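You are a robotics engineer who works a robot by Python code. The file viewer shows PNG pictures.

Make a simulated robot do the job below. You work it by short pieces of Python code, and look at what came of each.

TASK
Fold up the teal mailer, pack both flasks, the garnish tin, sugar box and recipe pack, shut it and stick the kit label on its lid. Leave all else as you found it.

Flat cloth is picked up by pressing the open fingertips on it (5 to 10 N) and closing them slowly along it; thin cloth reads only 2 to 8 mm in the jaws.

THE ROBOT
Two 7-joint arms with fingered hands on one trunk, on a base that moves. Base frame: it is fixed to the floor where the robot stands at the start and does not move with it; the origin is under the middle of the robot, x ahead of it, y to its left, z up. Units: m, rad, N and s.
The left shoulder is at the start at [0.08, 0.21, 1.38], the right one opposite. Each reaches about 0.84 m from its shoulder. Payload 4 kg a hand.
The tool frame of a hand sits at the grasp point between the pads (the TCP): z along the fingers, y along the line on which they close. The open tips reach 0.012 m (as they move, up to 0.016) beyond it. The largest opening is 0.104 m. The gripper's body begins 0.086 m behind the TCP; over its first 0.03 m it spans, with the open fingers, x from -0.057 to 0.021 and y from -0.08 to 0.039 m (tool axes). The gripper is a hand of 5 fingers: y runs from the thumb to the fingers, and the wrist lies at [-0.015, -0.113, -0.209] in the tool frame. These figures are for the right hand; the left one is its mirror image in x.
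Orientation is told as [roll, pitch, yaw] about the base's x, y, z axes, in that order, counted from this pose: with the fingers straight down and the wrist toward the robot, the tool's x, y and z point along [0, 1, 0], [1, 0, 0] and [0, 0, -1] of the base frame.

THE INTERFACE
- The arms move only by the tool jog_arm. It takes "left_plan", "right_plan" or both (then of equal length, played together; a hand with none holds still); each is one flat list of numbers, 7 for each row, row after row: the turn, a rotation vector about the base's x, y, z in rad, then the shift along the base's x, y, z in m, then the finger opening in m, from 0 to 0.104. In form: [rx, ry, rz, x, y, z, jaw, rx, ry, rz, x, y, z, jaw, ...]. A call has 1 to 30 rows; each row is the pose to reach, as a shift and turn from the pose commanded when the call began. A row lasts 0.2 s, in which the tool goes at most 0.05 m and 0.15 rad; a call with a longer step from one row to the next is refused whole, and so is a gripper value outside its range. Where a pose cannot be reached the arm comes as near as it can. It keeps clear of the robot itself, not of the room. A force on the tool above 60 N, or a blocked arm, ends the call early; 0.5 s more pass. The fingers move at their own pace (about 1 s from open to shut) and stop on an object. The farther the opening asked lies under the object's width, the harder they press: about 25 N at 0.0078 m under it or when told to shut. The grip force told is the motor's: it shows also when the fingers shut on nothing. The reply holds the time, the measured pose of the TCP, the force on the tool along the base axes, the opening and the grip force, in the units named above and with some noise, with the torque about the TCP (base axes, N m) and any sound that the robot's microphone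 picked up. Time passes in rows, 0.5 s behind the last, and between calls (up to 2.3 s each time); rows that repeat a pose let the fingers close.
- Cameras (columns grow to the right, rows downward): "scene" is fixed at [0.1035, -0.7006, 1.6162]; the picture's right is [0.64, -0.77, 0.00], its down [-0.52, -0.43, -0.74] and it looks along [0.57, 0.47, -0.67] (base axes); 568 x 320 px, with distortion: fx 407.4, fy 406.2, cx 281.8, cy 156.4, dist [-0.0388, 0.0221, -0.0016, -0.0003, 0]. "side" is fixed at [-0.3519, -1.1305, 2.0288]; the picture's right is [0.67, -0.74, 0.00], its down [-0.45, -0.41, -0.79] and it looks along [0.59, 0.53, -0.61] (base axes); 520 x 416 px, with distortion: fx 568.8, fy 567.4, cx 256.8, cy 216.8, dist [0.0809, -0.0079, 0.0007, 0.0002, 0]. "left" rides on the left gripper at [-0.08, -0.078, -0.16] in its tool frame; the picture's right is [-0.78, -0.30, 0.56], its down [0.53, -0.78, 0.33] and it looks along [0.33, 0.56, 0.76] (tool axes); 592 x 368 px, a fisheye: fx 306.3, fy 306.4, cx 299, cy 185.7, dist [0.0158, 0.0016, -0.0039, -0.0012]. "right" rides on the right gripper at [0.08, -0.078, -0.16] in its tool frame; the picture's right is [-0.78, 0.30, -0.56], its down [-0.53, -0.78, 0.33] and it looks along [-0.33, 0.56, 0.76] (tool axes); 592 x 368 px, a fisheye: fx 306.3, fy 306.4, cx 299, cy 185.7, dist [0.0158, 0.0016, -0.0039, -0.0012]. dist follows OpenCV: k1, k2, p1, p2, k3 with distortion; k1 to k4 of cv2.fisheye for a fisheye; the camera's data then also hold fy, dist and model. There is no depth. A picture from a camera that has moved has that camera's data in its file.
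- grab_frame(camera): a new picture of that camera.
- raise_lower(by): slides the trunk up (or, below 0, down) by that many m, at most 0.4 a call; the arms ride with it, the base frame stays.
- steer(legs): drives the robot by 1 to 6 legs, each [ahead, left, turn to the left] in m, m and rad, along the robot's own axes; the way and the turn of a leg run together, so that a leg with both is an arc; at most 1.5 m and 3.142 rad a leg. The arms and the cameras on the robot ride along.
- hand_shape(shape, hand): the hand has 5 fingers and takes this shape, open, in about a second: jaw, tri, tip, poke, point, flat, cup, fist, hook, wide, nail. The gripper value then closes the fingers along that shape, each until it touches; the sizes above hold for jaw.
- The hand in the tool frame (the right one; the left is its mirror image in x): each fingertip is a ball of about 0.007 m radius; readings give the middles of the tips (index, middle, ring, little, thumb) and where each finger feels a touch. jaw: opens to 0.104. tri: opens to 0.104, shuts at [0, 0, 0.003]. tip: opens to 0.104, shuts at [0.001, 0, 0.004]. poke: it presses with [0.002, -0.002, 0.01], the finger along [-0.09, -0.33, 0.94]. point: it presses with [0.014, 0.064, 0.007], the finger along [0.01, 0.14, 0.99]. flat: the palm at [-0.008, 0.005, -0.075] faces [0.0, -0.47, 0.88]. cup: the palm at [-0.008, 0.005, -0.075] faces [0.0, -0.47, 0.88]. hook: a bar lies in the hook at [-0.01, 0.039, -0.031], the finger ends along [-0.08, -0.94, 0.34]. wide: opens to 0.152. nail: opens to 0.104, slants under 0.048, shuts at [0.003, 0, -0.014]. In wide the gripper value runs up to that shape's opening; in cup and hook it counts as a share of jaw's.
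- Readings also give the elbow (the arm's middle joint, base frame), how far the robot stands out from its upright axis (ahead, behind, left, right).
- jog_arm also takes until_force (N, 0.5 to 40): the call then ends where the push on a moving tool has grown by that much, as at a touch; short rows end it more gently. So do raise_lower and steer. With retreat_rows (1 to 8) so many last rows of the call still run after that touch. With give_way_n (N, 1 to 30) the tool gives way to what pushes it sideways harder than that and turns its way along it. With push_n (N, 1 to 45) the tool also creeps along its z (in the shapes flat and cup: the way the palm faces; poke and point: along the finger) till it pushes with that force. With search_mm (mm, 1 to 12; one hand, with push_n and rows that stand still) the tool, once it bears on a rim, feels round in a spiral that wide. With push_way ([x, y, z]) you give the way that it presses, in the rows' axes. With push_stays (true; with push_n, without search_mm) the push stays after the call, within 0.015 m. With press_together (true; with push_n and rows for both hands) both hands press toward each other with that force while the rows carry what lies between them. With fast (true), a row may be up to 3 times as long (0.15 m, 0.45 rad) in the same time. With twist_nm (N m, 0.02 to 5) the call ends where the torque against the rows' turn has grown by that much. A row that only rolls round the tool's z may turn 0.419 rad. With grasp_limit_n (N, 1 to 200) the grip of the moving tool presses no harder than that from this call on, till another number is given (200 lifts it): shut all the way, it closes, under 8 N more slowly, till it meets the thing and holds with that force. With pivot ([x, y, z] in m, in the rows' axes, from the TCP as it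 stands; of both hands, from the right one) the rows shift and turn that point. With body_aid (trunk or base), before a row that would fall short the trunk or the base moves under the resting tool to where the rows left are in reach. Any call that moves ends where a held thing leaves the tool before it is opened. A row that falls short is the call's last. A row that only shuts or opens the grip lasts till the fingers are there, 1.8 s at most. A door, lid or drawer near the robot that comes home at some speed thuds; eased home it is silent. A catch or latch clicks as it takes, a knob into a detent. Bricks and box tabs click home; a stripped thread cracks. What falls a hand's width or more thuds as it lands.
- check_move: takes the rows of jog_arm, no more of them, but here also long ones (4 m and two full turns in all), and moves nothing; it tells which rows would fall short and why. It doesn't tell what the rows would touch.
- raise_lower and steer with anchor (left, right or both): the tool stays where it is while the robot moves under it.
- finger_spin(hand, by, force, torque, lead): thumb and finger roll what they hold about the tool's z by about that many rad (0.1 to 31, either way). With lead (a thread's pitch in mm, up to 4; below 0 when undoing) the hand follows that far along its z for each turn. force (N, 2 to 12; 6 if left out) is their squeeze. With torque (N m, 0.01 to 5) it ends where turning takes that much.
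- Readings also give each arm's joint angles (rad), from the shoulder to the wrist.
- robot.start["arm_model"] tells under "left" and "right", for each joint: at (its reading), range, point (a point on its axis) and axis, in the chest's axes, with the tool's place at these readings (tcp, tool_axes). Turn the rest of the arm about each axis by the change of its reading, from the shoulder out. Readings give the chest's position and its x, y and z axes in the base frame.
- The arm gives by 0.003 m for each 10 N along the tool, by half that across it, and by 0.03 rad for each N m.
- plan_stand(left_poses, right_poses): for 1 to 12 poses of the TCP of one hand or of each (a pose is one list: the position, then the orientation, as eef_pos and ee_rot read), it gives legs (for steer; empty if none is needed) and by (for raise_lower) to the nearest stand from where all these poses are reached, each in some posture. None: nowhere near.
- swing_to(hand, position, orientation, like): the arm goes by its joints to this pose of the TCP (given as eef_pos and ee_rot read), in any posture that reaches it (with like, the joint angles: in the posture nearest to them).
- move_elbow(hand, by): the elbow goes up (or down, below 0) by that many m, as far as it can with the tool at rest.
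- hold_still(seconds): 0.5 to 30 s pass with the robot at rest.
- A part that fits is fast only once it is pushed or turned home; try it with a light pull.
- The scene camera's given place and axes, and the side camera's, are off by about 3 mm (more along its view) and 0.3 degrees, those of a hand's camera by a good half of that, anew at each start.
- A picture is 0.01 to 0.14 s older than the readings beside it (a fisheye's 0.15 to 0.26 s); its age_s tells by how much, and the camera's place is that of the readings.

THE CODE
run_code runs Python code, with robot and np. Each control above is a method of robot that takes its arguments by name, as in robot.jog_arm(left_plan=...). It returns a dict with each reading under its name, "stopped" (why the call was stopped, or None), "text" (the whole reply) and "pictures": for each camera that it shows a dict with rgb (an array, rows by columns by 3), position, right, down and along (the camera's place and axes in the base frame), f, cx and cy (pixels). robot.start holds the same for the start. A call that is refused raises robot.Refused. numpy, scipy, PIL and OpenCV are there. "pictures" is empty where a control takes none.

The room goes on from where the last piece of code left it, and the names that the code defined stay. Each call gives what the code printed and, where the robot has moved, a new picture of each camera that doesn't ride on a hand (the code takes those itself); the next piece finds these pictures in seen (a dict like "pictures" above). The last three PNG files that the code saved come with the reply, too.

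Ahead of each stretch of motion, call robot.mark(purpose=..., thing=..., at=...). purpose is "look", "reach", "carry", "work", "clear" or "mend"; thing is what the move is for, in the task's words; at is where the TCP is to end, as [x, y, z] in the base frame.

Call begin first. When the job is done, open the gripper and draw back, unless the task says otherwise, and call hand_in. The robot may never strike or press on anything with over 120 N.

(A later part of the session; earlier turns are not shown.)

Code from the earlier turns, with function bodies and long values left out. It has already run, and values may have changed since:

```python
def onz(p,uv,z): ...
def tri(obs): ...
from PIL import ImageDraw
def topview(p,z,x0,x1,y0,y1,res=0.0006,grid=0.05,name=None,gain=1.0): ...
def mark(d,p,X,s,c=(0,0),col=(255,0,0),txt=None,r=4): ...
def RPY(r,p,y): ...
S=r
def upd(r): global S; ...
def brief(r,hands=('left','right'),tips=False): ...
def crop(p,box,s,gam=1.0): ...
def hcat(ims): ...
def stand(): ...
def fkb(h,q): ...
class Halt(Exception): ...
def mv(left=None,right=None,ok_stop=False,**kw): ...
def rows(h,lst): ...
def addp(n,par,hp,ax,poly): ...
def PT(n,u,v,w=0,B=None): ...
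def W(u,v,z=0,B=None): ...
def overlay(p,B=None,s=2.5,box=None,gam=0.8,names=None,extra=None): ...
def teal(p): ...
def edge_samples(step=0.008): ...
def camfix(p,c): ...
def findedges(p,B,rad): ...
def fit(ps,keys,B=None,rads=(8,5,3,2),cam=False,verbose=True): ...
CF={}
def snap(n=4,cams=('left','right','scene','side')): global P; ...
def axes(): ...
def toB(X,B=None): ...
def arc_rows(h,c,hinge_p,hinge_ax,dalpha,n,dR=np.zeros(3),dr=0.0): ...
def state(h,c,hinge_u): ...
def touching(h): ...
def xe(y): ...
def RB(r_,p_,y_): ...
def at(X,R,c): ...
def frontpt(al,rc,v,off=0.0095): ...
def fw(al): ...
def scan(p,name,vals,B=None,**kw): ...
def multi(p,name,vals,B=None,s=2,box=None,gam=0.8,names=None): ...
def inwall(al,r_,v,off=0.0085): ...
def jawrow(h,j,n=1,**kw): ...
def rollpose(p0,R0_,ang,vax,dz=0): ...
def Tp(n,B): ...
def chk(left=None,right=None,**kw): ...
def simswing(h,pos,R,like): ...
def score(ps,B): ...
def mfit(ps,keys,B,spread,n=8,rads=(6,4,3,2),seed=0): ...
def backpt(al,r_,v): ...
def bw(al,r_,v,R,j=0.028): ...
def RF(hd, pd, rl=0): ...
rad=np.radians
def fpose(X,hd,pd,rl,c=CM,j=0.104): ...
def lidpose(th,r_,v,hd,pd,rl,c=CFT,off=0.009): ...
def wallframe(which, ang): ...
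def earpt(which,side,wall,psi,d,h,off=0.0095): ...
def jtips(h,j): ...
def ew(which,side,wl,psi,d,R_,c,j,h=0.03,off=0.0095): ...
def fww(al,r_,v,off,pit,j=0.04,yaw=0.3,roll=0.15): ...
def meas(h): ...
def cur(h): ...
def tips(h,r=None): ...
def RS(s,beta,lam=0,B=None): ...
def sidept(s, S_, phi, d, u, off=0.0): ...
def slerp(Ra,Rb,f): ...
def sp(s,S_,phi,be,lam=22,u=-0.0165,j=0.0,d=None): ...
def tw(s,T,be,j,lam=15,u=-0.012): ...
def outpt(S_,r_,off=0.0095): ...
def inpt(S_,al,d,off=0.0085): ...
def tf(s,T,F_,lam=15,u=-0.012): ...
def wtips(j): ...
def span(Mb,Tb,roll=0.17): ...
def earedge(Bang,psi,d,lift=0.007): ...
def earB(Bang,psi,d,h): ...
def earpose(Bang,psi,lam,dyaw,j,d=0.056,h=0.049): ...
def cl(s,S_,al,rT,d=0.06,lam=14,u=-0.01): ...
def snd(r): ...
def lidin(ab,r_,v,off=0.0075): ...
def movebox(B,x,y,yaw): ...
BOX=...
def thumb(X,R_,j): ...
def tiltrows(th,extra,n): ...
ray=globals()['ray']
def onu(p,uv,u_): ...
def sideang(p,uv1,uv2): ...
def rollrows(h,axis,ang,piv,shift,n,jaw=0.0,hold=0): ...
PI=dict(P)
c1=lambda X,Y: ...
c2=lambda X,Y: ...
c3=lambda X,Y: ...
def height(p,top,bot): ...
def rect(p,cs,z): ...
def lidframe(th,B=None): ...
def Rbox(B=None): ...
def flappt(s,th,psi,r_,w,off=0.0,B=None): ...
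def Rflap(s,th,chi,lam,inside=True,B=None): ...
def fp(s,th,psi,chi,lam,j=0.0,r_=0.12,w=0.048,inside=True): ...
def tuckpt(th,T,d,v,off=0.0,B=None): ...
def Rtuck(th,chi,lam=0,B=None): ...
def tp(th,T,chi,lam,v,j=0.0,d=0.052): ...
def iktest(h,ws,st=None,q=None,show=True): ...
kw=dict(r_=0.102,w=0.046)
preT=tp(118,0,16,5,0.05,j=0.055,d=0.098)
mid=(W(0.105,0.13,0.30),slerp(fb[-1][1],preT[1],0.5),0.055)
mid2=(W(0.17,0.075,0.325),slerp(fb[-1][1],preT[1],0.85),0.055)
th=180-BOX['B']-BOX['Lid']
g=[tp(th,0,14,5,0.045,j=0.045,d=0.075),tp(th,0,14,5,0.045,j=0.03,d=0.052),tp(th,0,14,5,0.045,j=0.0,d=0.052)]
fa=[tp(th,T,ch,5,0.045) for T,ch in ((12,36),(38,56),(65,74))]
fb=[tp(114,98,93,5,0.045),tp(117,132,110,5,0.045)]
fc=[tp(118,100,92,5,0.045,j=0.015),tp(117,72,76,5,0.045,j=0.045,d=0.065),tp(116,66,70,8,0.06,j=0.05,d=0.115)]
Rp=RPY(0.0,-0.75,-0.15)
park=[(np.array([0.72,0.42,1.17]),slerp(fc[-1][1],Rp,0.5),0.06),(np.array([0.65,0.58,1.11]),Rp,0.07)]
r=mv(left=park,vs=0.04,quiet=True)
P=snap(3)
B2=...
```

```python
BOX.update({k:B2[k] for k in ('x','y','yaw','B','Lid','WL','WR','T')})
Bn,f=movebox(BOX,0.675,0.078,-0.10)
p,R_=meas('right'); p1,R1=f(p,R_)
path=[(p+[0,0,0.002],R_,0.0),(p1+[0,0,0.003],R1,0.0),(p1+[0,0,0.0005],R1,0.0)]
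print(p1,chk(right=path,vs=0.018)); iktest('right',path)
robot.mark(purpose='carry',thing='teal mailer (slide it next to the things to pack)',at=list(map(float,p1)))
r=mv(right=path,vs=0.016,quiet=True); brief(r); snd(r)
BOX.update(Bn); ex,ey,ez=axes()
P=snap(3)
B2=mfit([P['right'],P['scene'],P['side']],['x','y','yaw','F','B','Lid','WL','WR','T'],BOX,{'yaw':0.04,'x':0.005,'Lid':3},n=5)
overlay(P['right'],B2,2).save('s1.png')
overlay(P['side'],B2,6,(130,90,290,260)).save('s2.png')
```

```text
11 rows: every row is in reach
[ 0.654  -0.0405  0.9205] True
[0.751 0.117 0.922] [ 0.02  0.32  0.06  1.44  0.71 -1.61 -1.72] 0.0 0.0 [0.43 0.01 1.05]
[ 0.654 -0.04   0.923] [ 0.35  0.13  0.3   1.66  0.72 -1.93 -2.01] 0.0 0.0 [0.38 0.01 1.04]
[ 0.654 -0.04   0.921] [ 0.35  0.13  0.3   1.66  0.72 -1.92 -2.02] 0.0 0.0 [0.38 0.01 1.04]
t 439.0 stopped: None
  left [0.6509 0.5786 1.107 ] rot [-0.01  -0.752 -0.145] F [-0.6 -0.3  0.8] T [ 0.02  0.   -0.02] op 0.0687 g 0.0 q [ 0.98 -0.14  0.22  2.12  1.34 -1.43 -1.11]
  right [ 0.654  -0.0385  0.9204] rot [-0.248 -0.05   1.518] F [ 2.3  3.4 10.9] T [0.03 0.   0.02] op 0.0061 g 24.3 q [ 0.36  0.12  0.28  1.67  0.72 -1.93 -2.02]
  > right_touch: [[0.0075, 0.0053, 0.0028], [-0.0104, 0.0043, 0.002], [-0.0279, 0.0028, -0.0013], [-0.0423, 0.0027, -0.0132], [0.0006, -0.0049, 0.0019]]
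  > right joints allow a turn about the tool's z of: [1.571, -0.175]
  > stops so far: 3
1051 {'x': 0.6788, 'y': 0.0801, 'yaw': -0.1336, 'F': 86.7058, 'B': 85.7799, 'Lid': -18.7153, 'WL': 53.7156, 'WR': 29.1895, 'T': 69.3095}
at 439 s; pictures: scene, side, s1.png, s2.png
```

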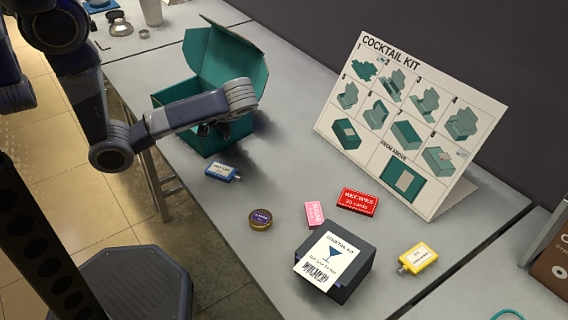

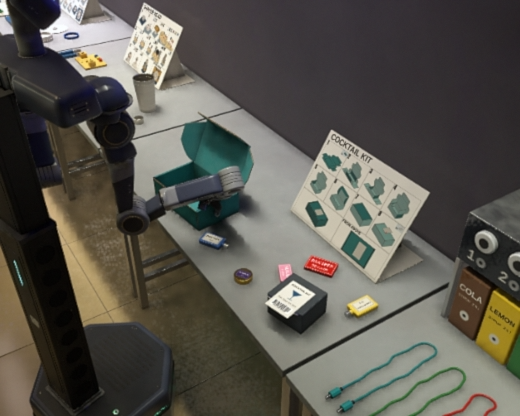

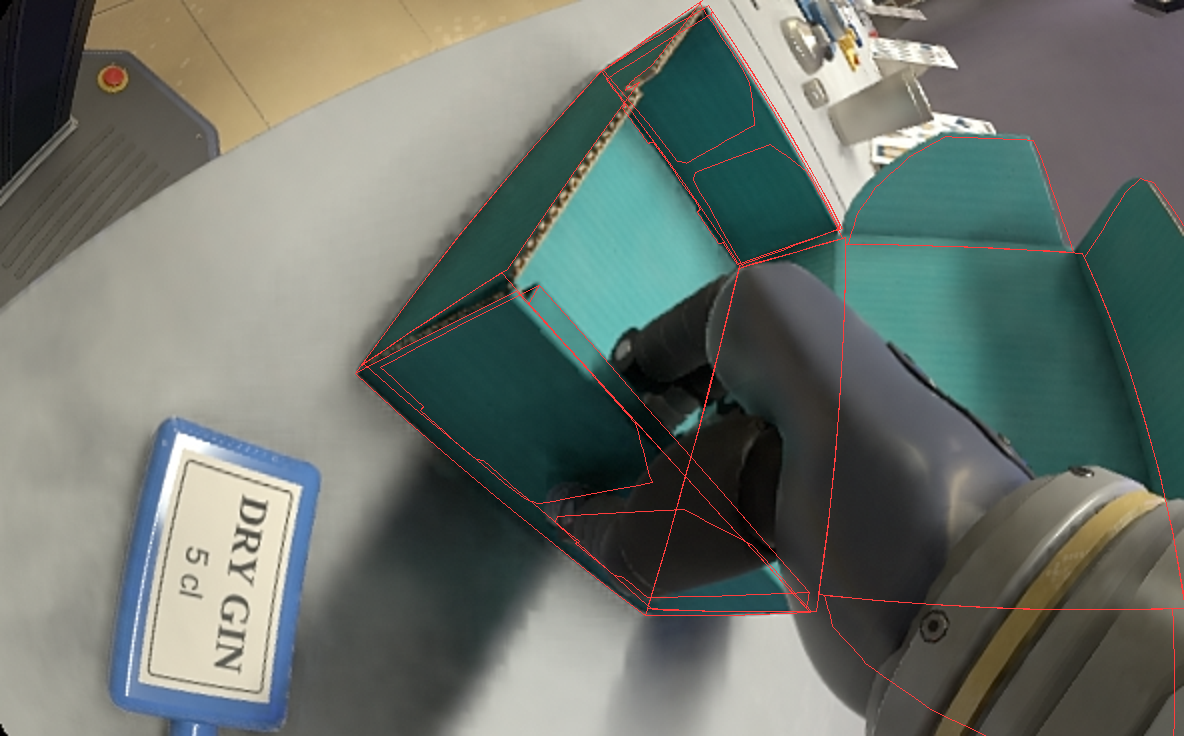

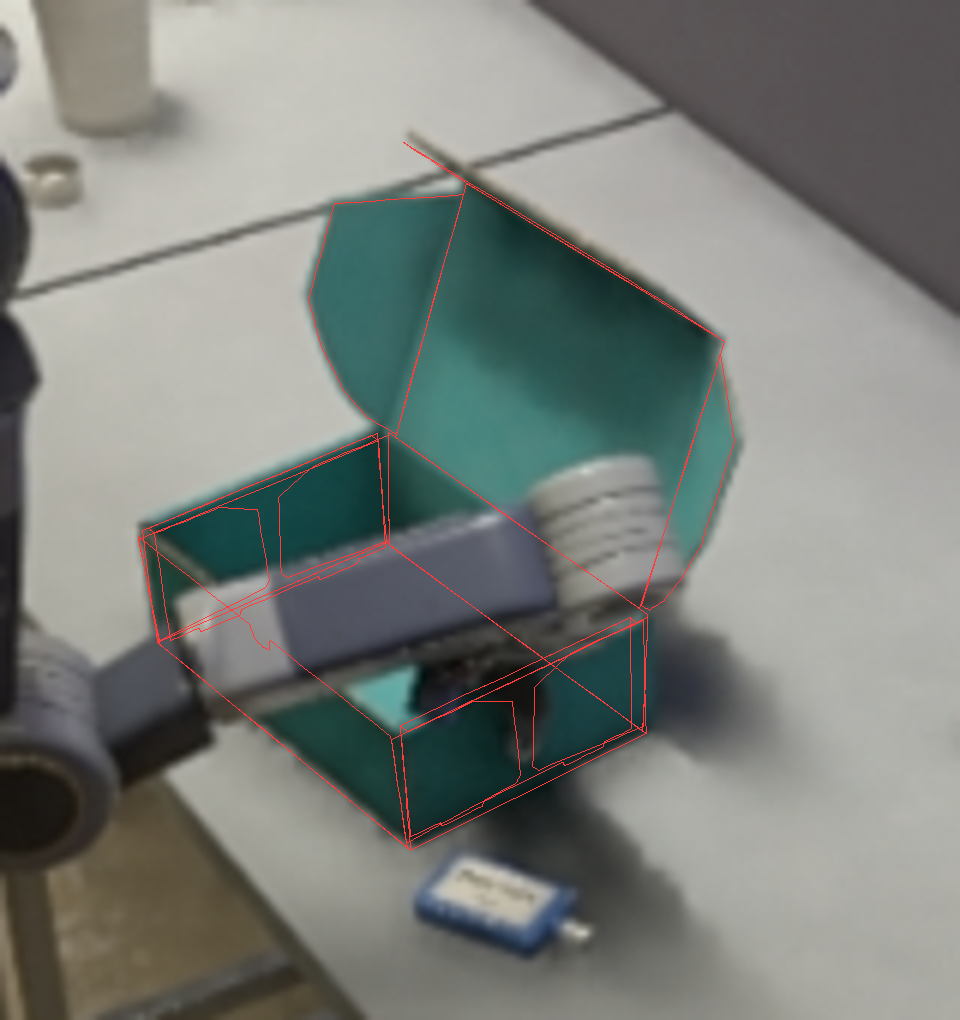

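```python
BOX.update({k:B2[k] for k in ('x','y','yaw','F','WL','WR','T')}); BOX.update(B=88,Lid=-22); ex,ey,ez=axes()
pr=P['right']; h2=lambda X,Y:((X+.5)/2-.5,(Y+.5)/2-.5)
for a,b in (((186,447),(168,248)),((302,487),(245,163)),((268,710),(443,232)),((138,686),(370,320))):
    print(tri([(pr,h2(*a)),(PI['scene'],c1(*b))]))
rect(pr,[h2(*v) for v in ((165,413),(108,703),(290,735),(322,467))],0.893)
rect(pr,[h2(*v) for v in ((186,447),(138,686),(268,710),(302,487))],0.8965)
p,R_=meas('right')
robot.mark(purpose='clear',thing='teal mailer',at=[0.63,-0.06,1.02])
r=mv(right=[(p+[0,0,0.002],R_,0.035)],n=3,quiet=True)
r=mv(right=[(p+[-0.008,0,0.05],R_,0.045),(np.array([0.635,-0.055,1.01]),R_,0.06)],vs=0.03,quiet=True); brief(r,('right',))
```

```text
(array([ 0.5463, -0.0866,  0.908 ]), [0.0004, 0.0004])
(array([ 0.576 , -0.0816,  0.9118]), [0.0018, 0.0018])
(array([ 0.5924, -0.1338,  0.9057]), [0.0031, 0.0031])
(array([ 0.5606, -0.1406,  0.9049]), [0.0023, 0.0023])
  c [ 0.5697 -0.1085  0.893 ] a 0.0723 -75.6 b 0.0467 12.9
  c [ 0.5697 -0.1088  0.8965] a 0.0585 -76.8 b 0.033 12.5
t 442.1 stopped: None
  right [ 0.636  -0.0559  1.0091] rot [-0.247 -0.053  1.519] F [-0.4  0.  -0.5] T [ 0.   -0.02 -0.01] op 0.0579 g 0.1 q [ 1.37  0.32 -0.81  1.87  1.09 -2.01 -1.66]
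  > right joints allow a turn about the tool's z of: [2.443, -3.491]
  > stops so far: 3
at 442 s; pictures: scene, side
```

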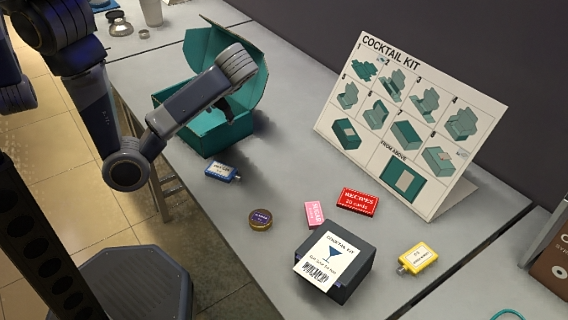

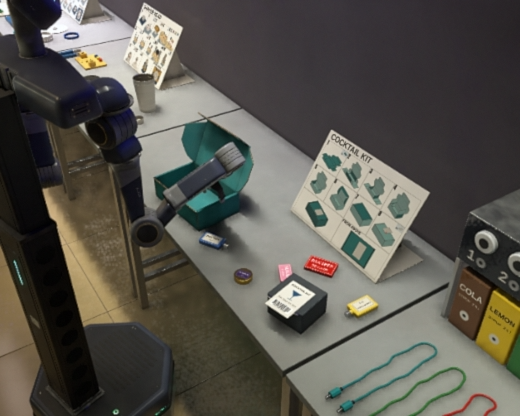

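```python
rect(PI['scene'],[c1(*v) for v in ((168,248),(370,320),(443,232),(245,163))],0.9)
robot.mark(purpose='reach',thing='gin flask',at=[0.572,-0.108,0.895])
r=upd(robot.steer(legs=[[-0.0925,-0.334,0.0]],anchor='right')); brief(r); print([l for l in S['text'].split('\n') if l.startswith(('stands','robot x','trunk','chest'))])
P=snap(4)
B2=mfit([P['right'],P['scene'],P['side']],['x','y','yaw','F','B','Lid','WL','WR','T'],BOX,{'yaw':0.02,'x':0.003,'Lid':3},n=4)
overlay(P['right'],B2,2).save('s1.png')
overlay(P['left'],B2,2).save('s2.png')
```

```text
c [ 0.5757 -0.1047  0.9   ] a 0.0591 -75.9 b 0.0348 13.4
t 449.5 stopped: None
  left [0.5613 0.2482 1.1067] rot [-0.007 -0.749 -0.144] F [-0.9  0.6  0.4] T [-0.01 -0.02  0.01] op 0.0687 g 0.0 q [ 0.98 -0.13  0.22  2.13  1.35 -1.44 -1.1 ]
  right [ 0.6379 -0.0499  1.01  ] rot [-0.247 -0.049  1.515] F [0.  0.7 0.3] T [ 0.   -0.01  0.  ] op 0.0579 g 0.1 q [ 0.3   0.59 -1.    1.66  0.8  -1.27 -0.75]
  > stops so far: 3
['trunk travel left (down, up): [-0.712, 0.128]', 'robot x, y, heading: [0.1908, -0.1095, 0.003]', 'stands out: [0.498, 0.27, 0.456, 0.34]', 'chest position: [0.1911, -0.1053, 1.3372]', 'chest axes: [[1.0, 0.002, -0.0019], [-0.002, 1.0, -0.0006], [0.0019, 0.0006, 1.0]]']
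591 {'x': 0.6806, 'y': 0.0819, 'yaw': -0.139, 'F': 92.5806, 'B': 90.4387, 'Lid': -25.6256, 'WL': 52.8976, 'WR': 29.0427, 'T': 71.7508}
at 450 s; pictures: scene, side, s1.png, s2.png
```

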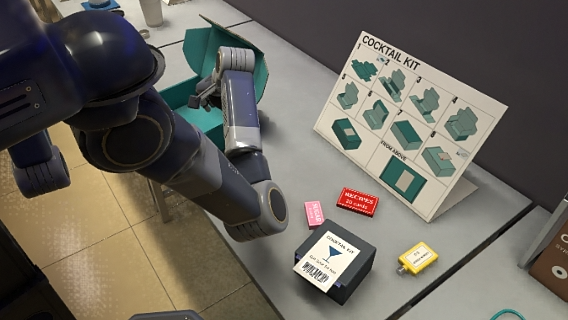

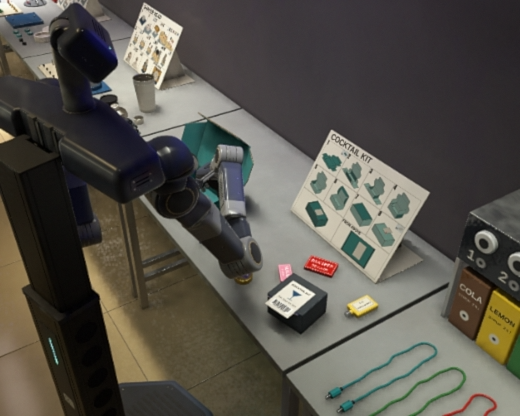

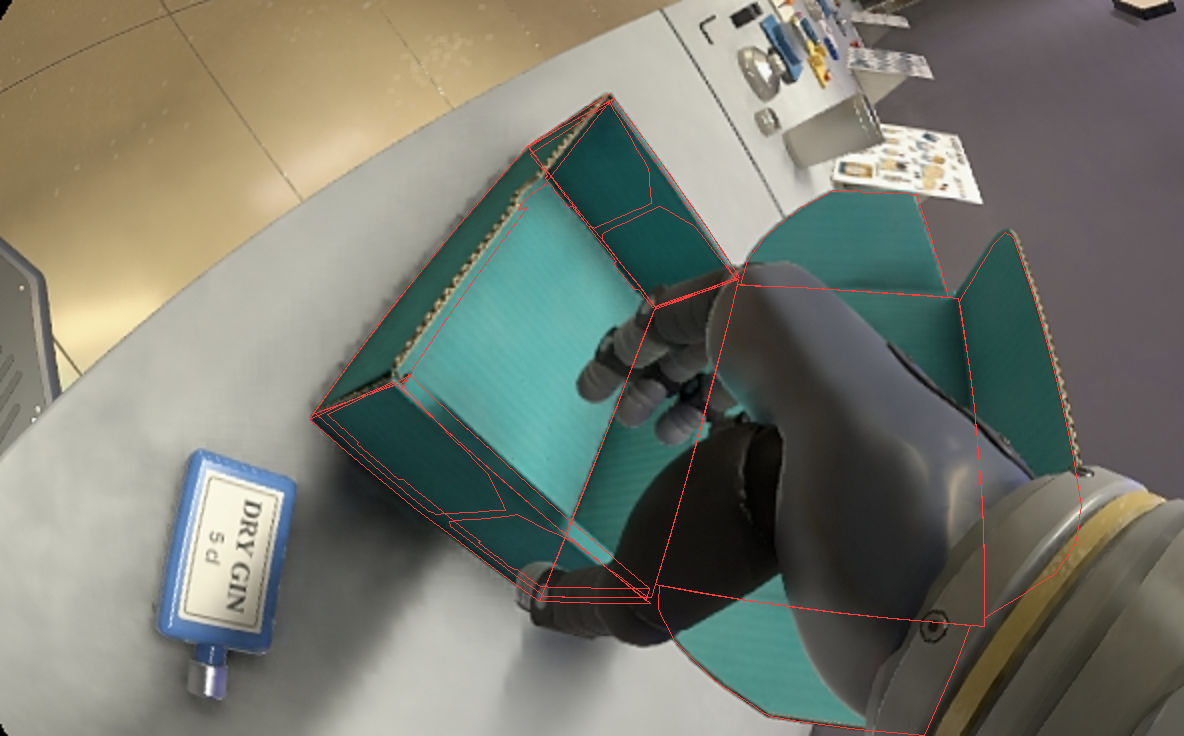

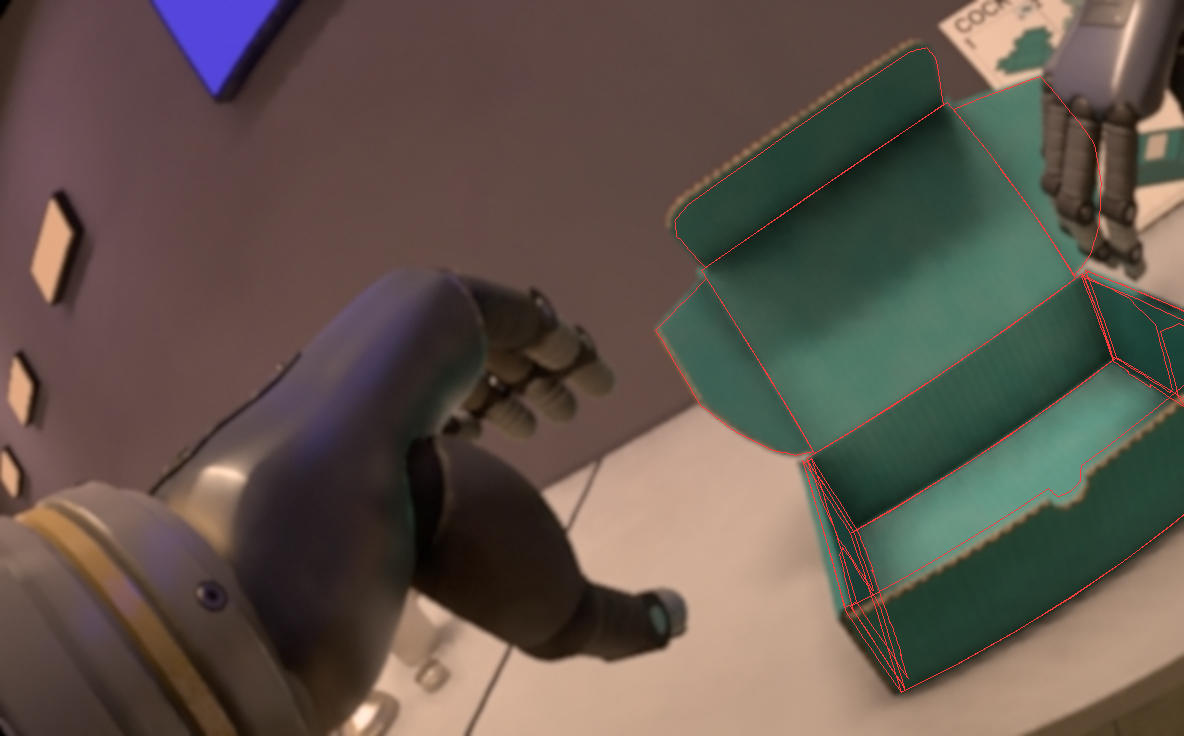

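```python
B2=mfit([P['right'],P['left'],P['scene'],P['side']],['x','y','yaw','F','B','Lid','WL','WR','T'],dict(B2,F=87),{'yaw':0.01,'x':0.002,'Lid':2},n=3)
pr2=P['right']
hcat([crop(pr,(45,200,175,368),6,0.9),crop(pr2,(65,215,165,355),7,0.9)]).save('s1.png')
```

```text
823 {'x': 0.6811, 'y': 0.0839, 'yaw': -0.1425, 'F': 89.0867, 'B': 88.129, 'Lid': -21.7667, 'WL': 58.6403, 'WR': 26.9818, 'T': 70.7276}
at 450 s; pictures: s1.png
```

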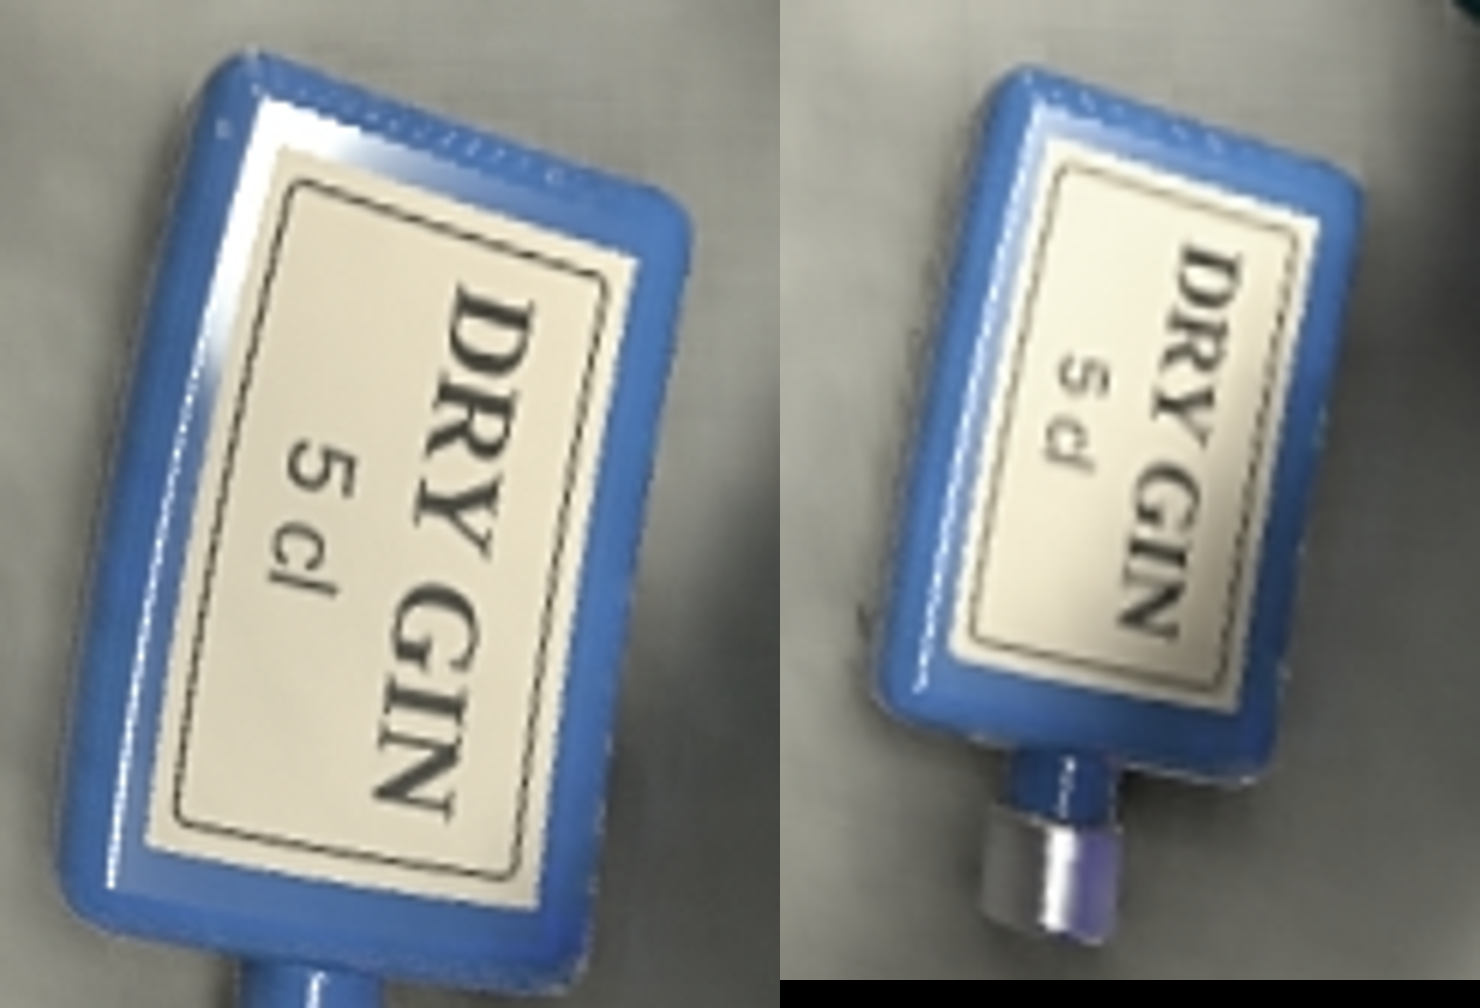

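```python
def cc(box,s,x0=0): return lambda X,Y:(box[0]+(X-x0+.5)/s-.5,box[1]+(Y+.5)/s-.5)
ca=cc((45,200),6); cb=cc((65,215),7,780)
A=[ca(*v) for v in ((280,147),(143,843),(533,910),(638,260))]; Bv=[cb(*v) for v in ((1049,140),(950,658),(1238,711),(1318,220))]
for z in (0.896,0.900,0.904):
    print(z); rect(pr,A,z); rect(pr2,Bv,z)
print(pr['position'],pr2['position'])
print('outline'); rect(pr2,[cb(*v) for v in ((1010,55),(865,715),(1272,792),(1372,178))],0.893); print(onz(pr2,[cb(1045,938)],0.893))
print(CF)
```

```text
0.896
  c [ 0.5694 -0.1082  0.896 ] a 0.0569 -76.9 b 0.0334 13.7
  c [ 0.5747 -0.1012  0.896 ] a 0.0574 -75.8 b 0.0336 14.8
0.9
  c [ 0.5684 -0.1084  0.9   ] a 0.0555 -76.9 b 0.0326 13.7
  c [ 0.5738 -0.1016  0.9   ] a 0.0564 -75.8 b 0.0331 14.8
0.904
  c [ 0.5675 -0.1087  0.904 ] a 0.054 -76.9 b 0.0317 13.7
  c [ 0.5728 -0.102   0.904 ] a 0.0555 -75.8 b 0.0325 14.8
[ 0.5322 -0.1169  1.0521] [ 0.5162 -0.1261  1.1411]
outline
  c [ 0.5745 -0.1017  0.893 ] a 0.0737 -76.7 b 0.0473 13.6
[[ 0.5872 -0.1579  0.893 ]]
{'scene': array([ 0.0088,  0.0058, -0.0005, -0.0009,  0.0058,  0.0011]), 'side': array([ 0.0082,  0.0026,  0.0003,  0.0012, -0.001 ,  0.0021])}
at 450 s; pictures: none, as the robot has not moved
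```

```python
P=snap(4); pr3=P['right']; print(pr3['position'],pr2['position'],meas('right')[0])
print(np.abs(np.asarray(pr3['rgb'],float)-np.asarray(pr2['rgb'],float)).mean())
im=crop(pr3,(65,215,165,355),7,0.9); im.save('s1.png')
B3=mfit([P['right']],['x','y','yaw','F','B','Lid','WL','WR','T'],dict(B2,F=87),{'yaw':0.01,'x':0.002,'Lid':2},n=3)
B3=mfit([P['left']],['x','y','yaw','F','B','Lid','WL','WR','T'],dict(B2,F=87),{'yaw':0.01,'x':0.002,'Lid':2},n=3)
```

```text
[ 0.5162 -0.1261  1.1411] [ 0.5162 -0.1261  1.1411] [ 0.6379 -0.0499  1.01  ]
3.062248687206228
269 {'x': 0.6806, 'y': 0.081, 'yaw': -0.1437, 'F': 92.7016, 'B': 93.5915, 'Lid': -28.4558, 'WL': 44.1254, 'WR': 31.9653, 'T': 72.0792}
256 {'x': 0.6808, 'y': 0.085, 'yaw': -0.1516, 'F': 84.7398, 'B': 86.5415, 'Lid': -19.1252, 'WL': 58.6834, 'WR': 26.8094, 'T': 69.4013}
at 450 s; pictures: s1.png
```

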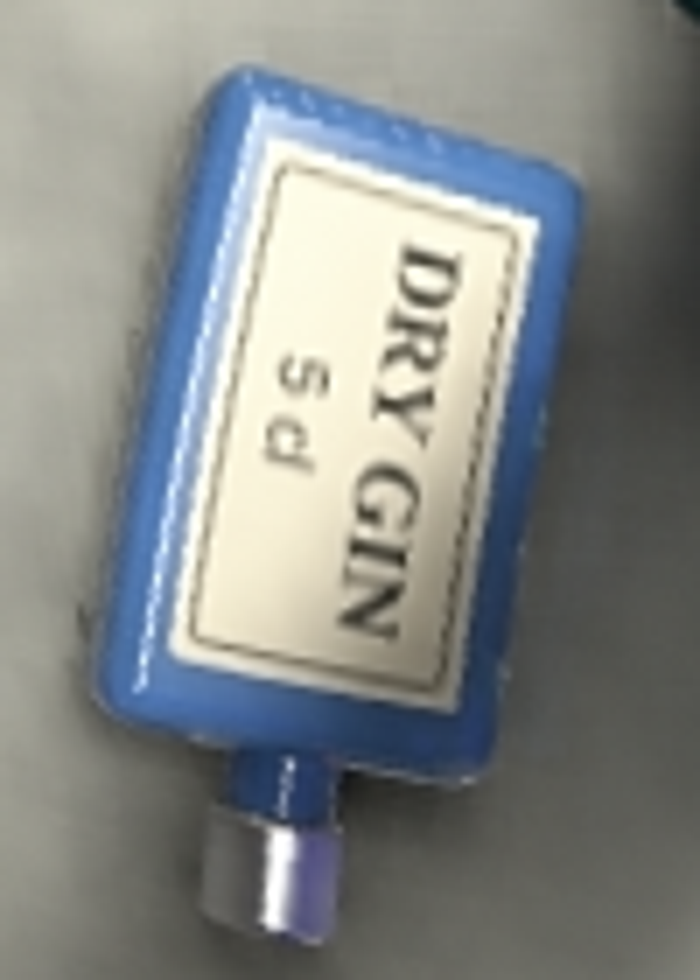

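```python
BOX.update(x=0.6808,y=0.083,yaw=-0.143,F=87,B=88,Lid=-22,WL=54,WR=28,T=70); ex,ey,ez=axes()
p,R_=meas('right')
def ontool(pic,uv,x0):
    d=R_.T@ray(pic,[uv])[0]; o=R_.T@(pic['position']-p); return np.round(o+d*(x0-o[0])/d[0],4)
for v in ((520,612),(575,636),(610,638),(640,646),(680,636),(720,612),(770,580)): print('thumb',ontool(pr3,h2(*v),0.0))
for v in ((580,375),(600,335),(650,295),(690,280),(720,272),(760,262)): print('index',ontool(pr3,h2(*v),0.006))
def Rg(yaw,lam): return RPY(-rad(lam),0,rad(yaw))
yb=np.degrees(BOX['yaw'])+90
T_={'tin':((0.524,-0.284),60,4),'sugar':((0.622,-0.359),-43,0),'sugar2':((0.612,-0.372),137,4),'blue':((0.573,-0.096),14,4),'yellow':((0.650,-0.603),75,4),'rec':((0.711,-0.417),16.5,2)}
q0=np.array(S['right_joint angles'])
for k,(xy,yw,lm) in T_.items():
    print(k); iktest('right',[(np.array([*xy,z]),Rg(yw,lm),0.06) for z in (1.0,0.893)],q=q0)
for uv in ((0.004,0.054),(0.02,-0.068),(-0.04,-0.006)):
    print(uv); iktest('right',[(W(*uv,z),Rg(yb,4),0.06) for z in (0.12,0.013)],q=q0)
```

```text
thumb [ 0.     -0.0414  0.0147]
thumb [ 0.     -0.0485 -0.0218]
thumb [ 0.     -0.0487 -0.0375]
thumb [ 0.     -0.0505 -0.0498]
thumb [ 0.     -0.0481 -0.0622]
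thumb [ 0.     -0.0433 -0.0722]
thumb [ 0.     -0.0376 -0.0836]
index [0.006  0.0535 0.0263]
index [0.006  0.0726 0.0225]
index [ 0.006   0.0769 -0.0084]
index [ 0.006   0.0692 -0.0332]
index [ 0.006   0.0625 -0.0494]
index [ 0.006   0.0547 -0.0679]
tin
[ 0.524 -0.284  1.   ] [ 0.77 -0.06 -0.42  2.16  0.62 -1.85 -1.16] 0.0001 0.0 [ 0.24 -0.29  1.04]
[ 0.524 -0.284  0.893] [ 0.77 -0.24 -0.35  1.9   0.55 -1.55 -1.48] 0.0 0.0 [ 0.2  -0.26  1.05]
sugar
[ 0.622 -0.359  1.   ] [ 0.56  0.14 -0.69  2.   -0.4  -1.67  0.77] 0.0001 0.001 [ 0.29 -0.34  1.04]
[ 0.622 -0.359  0.893] [ 0.59 -0.06 -0.64  1.76 -0.5  -1.27  0.84] 0.0 0.0 [ 0.24 -0.31  1.04]
sugar2
[ 0.612 -0.372  1.   ] [ 0.89  0.95 -1.15  1.24  1.45 -2.01 -2.08] 0.0001 0.001 [ 0.41 -0.51  1.16]
[ 0.612 -0.372  0.893] [ 0.86  0.84 -1.25  1.01  1.33 -1.81 -2.29] 0.0 0.0 [ 0.4  -0.49  1.13]
blue
[ 0.573 -0.096  1.   ] [ 0.11  0.25 -1.    1.96 -0.22 -1.62  0.6 ] 0.0001 0.001 [ 0.33 -0.34  1.04]
[ 0.573 -0.096  0.893] [ 0.17 -0.01 -0.94  1.73 -0.39 -1.19  0.54] 0.0 0.0 [ 0.25 -0.33  1.04]
yellow
[ 0.65  -0.603  1.   ] [ 1.07  1.03 -0.65  0.72  1.18 -1.81 -1.89] 0.0001 0.001 [ 0.38 -0.54  1.17]
[ 0.65  -0.603  0.893] [ 0.98  1.   -0.67  0.38  1.16 -1.59 -2.14] 0.0001 0.0 [ 0.4  -0.52  1.16]
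rec
[ 0.711 -0.417  1.   ] [ 0.87  0.49 -0.62  1.61  0.55 -1.41 -0.43] 0.0 0.0 [ 0.34 -0.42  1.07]
[ 0.711 -0.417  0.893] [ 0.88  0.35 -0.65  1.4   0.53 -1.11 -0.6 ] 0.0 0.0 [ 0.32 -0.39  1.05]
(0.004, 0.054)
[0.692 0.136 1.003] [-0.41  1.07 -0.82  0.75  0.98 -1.03 -0.59] 0.0001 0.0 [ 0.51 -0.22  1.18]
[0.692 0.136 0.896] [-0.53  1.   -0.77  0.43  1.07 -0.79 -0.84] 0.0001 0.0 [ 0.49 -0.2   1.16]
(0.02, -0.068)
[0.691 0.013 1.003] [-0.03  0.87 -0.87  1.18  0.95 -1.21 -0.64] 0.0 0.0 [ 0.49 -0.32  1.13]
[0.691 0.013 0.896] [-0.07  0.75 -0.89  0.95  0.97 -0.97 -0.83] 0.0 0.0 [ 0.47 -0.31  1.11]
(-0.04, -0.006)
[0.64  0.083 1.003] [-0.2   0.87 -0.9   1.2   0.85 -1.16 -0.43] 0.0 0.0 [ 0.49 -0.29  1.13]
[0.64  0.083 0.896] [-0.24  0.75 -0.92  0.98  0.86 -0.9  -0.59] 0.0 0.0 [ 0.46 -0.28  1.11]
at 450 s; pictures: none, as the robot has not moved
```

```python
def TV(p,z,xy,half=0.07,res=0.0002,grid=0.02,gain=1.0): return topview(p,z,xy[0]-half,xy[0]+half,xy[1]-half,xy[1]+half,res=res,grid=grid,gain=gain)
Rt=Rg(78,4); xy=(0.524,-0.284)
path=[(np.array([0.56,-0.20,1.0]),slerp(meas('right')[1],Rt,0.7),0.07),(np.array([*xy,0.955]),Rt,0.075)]
print(chk(right=path+[(np.array([*xy,0.894]),Rt,0.072)]))
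robot.mark(purpose='reach',thing='garnish tin',at=[*xy,0.894])
r=mv(right=path,vs=0.04,quiet=True); brief(r,('right',))
P=snap(3,('right',))
crop(P['right'],(0,0,592,368),2,0.9).save('s1.png')
TV(P['right'],0.899,xy).save('s2.png')
```

```text
9 rows: every row is in reach
True
t 451.4 stopped: None
  right [ 0.5236 -0.2834  0.9531] rot [-0.076 -0.006  1.363] F [0.3 0.2 0.1] T [ 0.03  0.   -0.02] op 0.0732 g 0.1 q [ 1.15 -0.05 -0.78  1.97  0.66 -1.9  -1.52]
  > right joints allow a turn about the tool's z of: [1.745, -3.665]
  > stops so far: 3
at 451 s; pictures: scene, side, s1.png, s2.png
```

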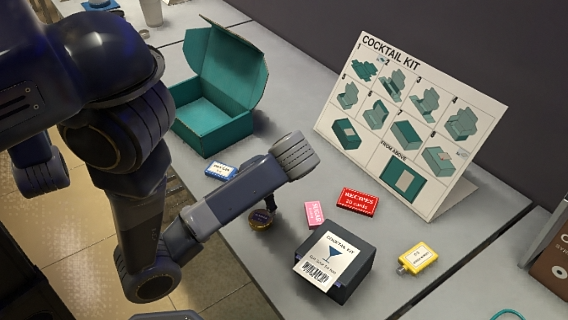

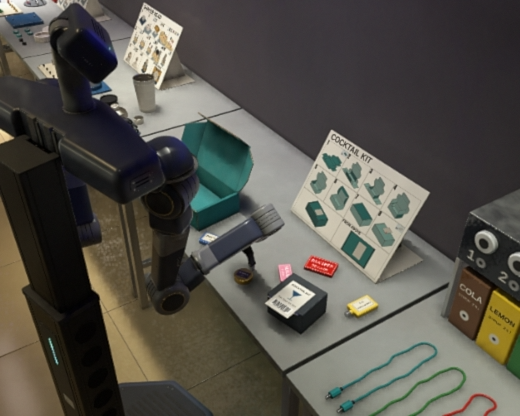

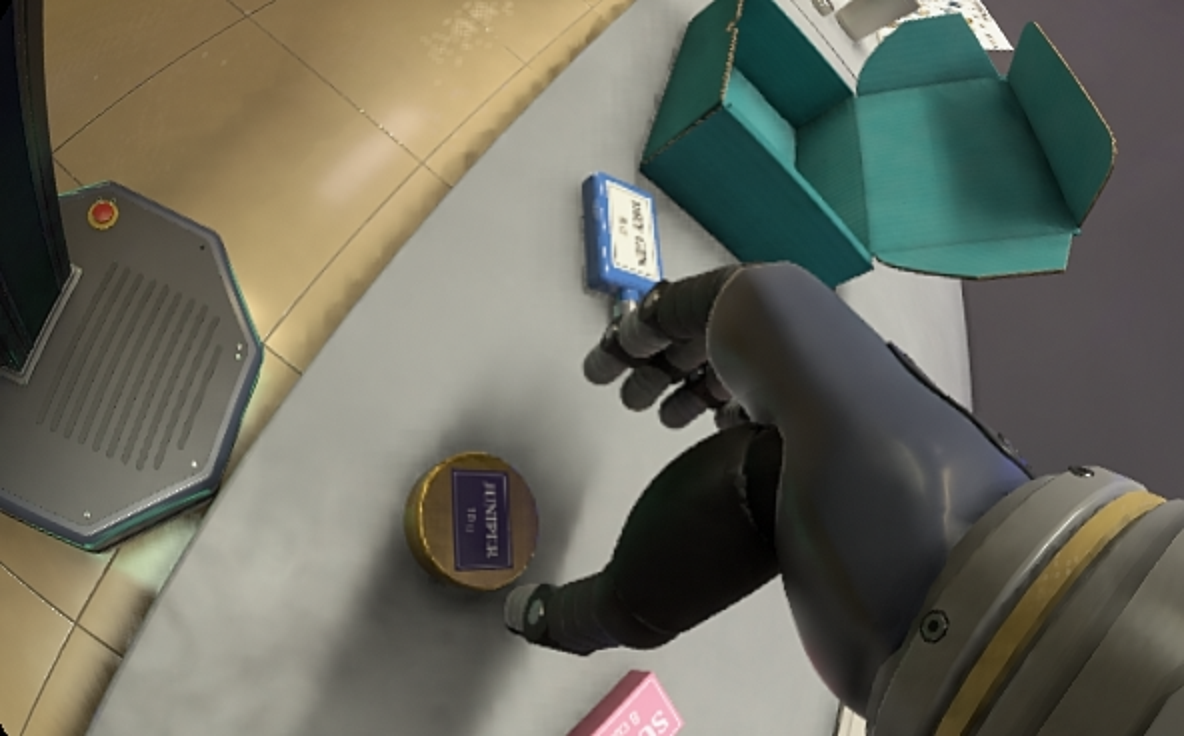

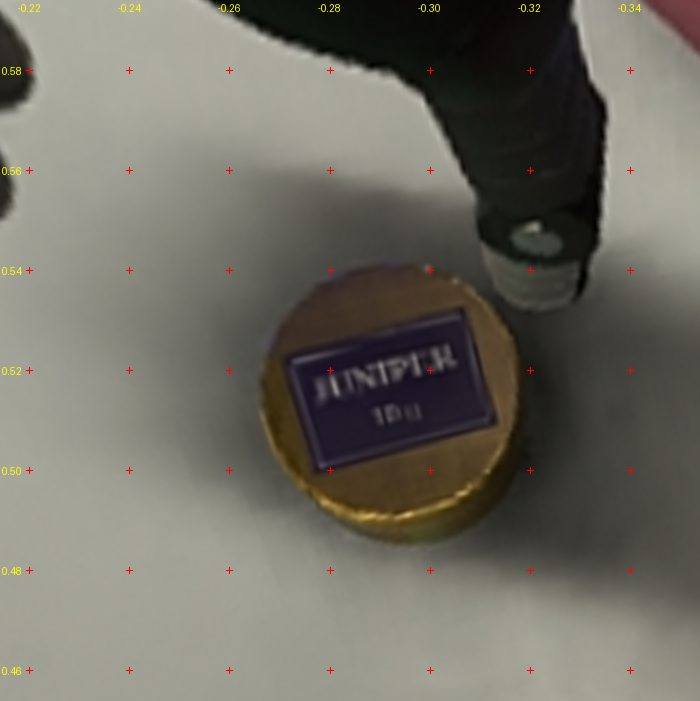

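```python
Pold=P['right']; P=snap(3,('right','scene')); print(P['right']['position'],Pold['position'],P['right'].get('age_s'),P['right'].keys())
hcat([TV(P['right'],0.899,xy),TV(P['scene'],0.899,xy)]).save('s2.png')
d=ImageDraw.Draw(im:=crop(P['scene'],(240,165,300,240),10,0.8)); mark(d,P['scene'],np.array(tips('right')),10,(240,165),col=(255,255,0)); im.save('s1.png')
```

```text
[ 0.4173 -0.3422  1.1054] [ 0.4173 -0.3422  1.1054] 0.228 dict_keys(['position', 'right', 'down', 'along', 'f', 'cx', 'cy', 'fy', 'dist', 'model', 'age_s', 'rgb'])
at 451 s; pictures: s2.png, s1.png
```

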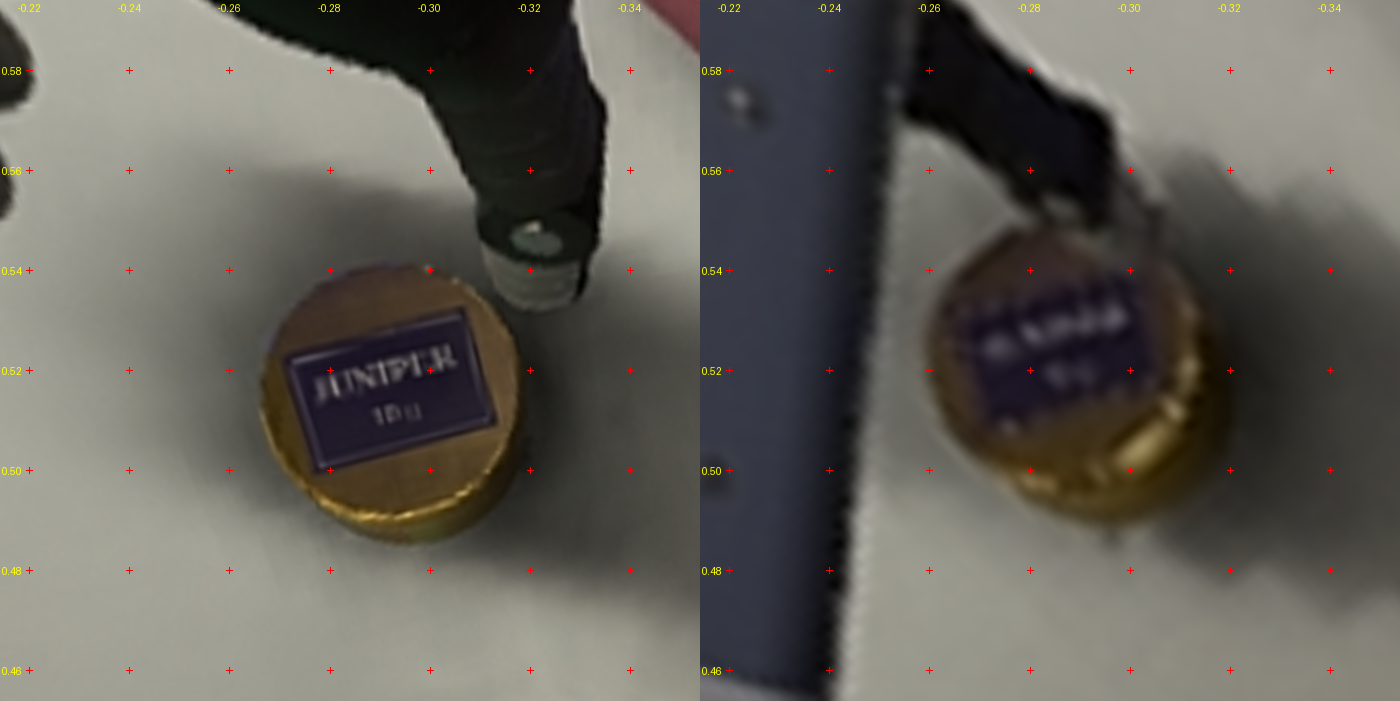

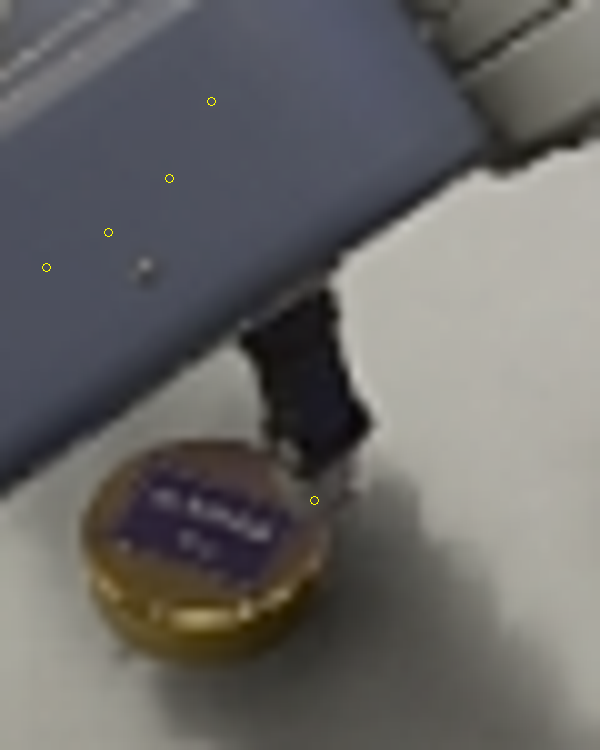

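```python
upd(robot.hold_still(seconds=0.5)); P=snap(3,('right',)); print(meas('right')[0])
hcat([TV(P['right'],0.899,xy),TV(P['right'],0.896,(0.575,-0.11))]).save('s2.png')
```

```text
[ 0.5231 -0.2832  0.9536]
at 452 s; pictures: scene, side, s2.png
```

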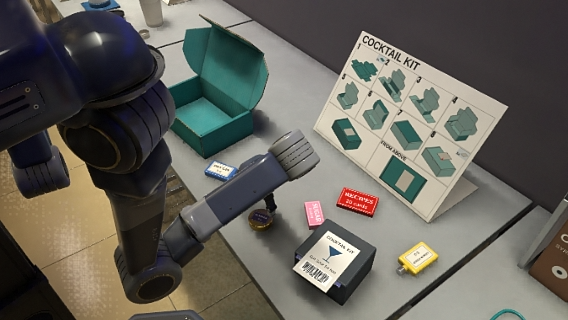

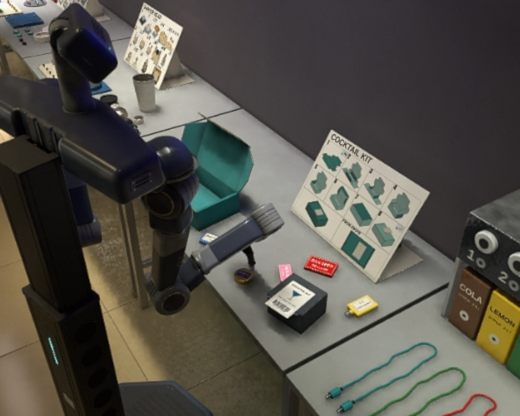

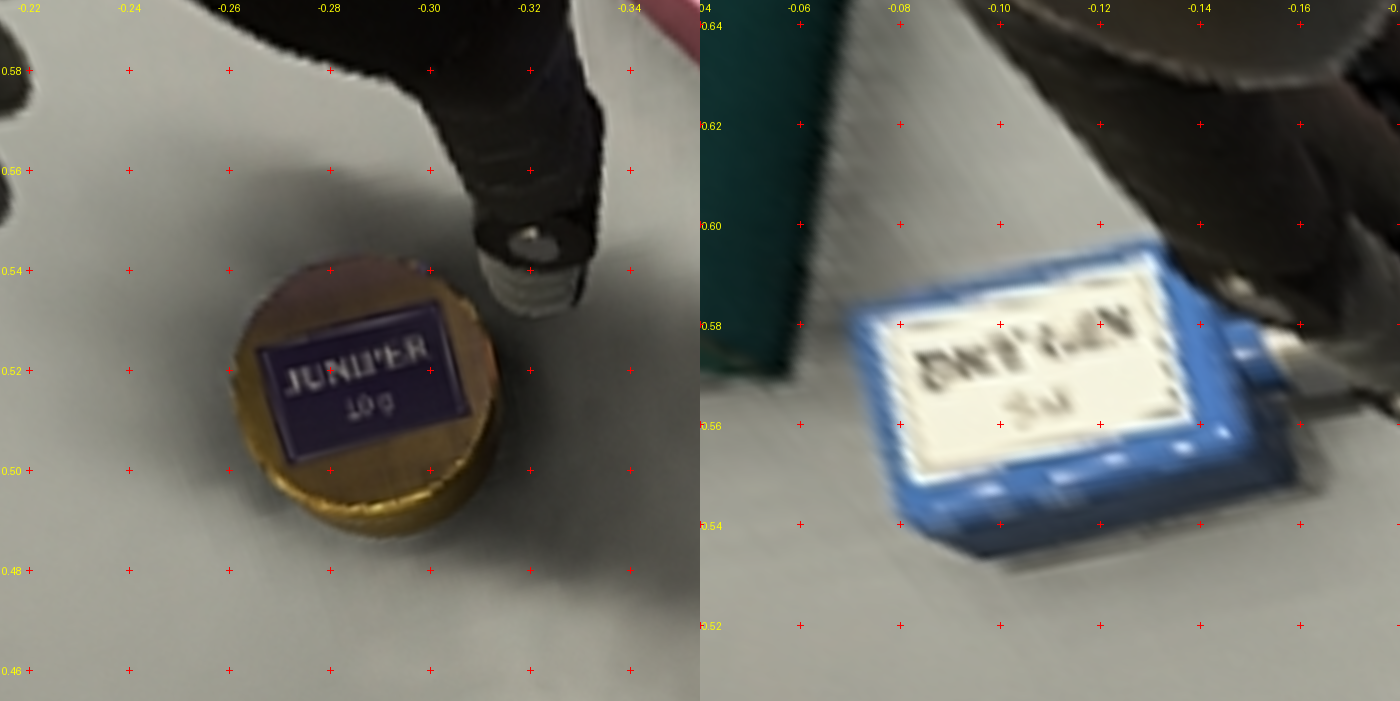

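```python
G=np.array([0.5162,-0.2866,0.894])
r=mv(right=[(G+[0,0,0.025],Rt,0.072),(G,Rt,0.068)],vs=0.02,quiet=True)
r=jawrow('right',0.04,n=1,grasp_limit_n=10); print(r['right_fingertips'])
P=snap(2,('right',)); crop(P['right'],(150,80,450,368),3,0.9).save('s1.png')
```

```text
t 454.2 stopped: None
  right [ 0.5166 -0.2877  0.8943] rot [-0.072 -0.001  1.363] F [ 0.3 -0.2  0.5] T [-0.03 -0.02 -0.03] op 0.048 g 10.0 q [ 1.21 -0.17 -0.74  1.84  0.54 -1.79 -1.75]
  > left_mean force: [-0.14, 0.02, 0.02]
  > right_mean force: [0.03, -0.06, -0.01]
  > right_touch: [[0.0049, 0.0273, 0.0034], [-0.0114, 0.0283, 0.0036], -, -, [-0.0007, -0.0253, 0.0025]]
  > right joints allow a turn about the tool's z of: [1.745, -3.665]
  > stops so far: 3
[[0.0056, 0.031, 0.0039], [-0.011, 0.0332, 0.0044], [-0.0275, 0.0261, 0.0011], [-0.0424, 0.0292, -0.0138], [0.0, -0.0313, 0.003]]
at 454 s; pictures: scene, side, s1.png
```

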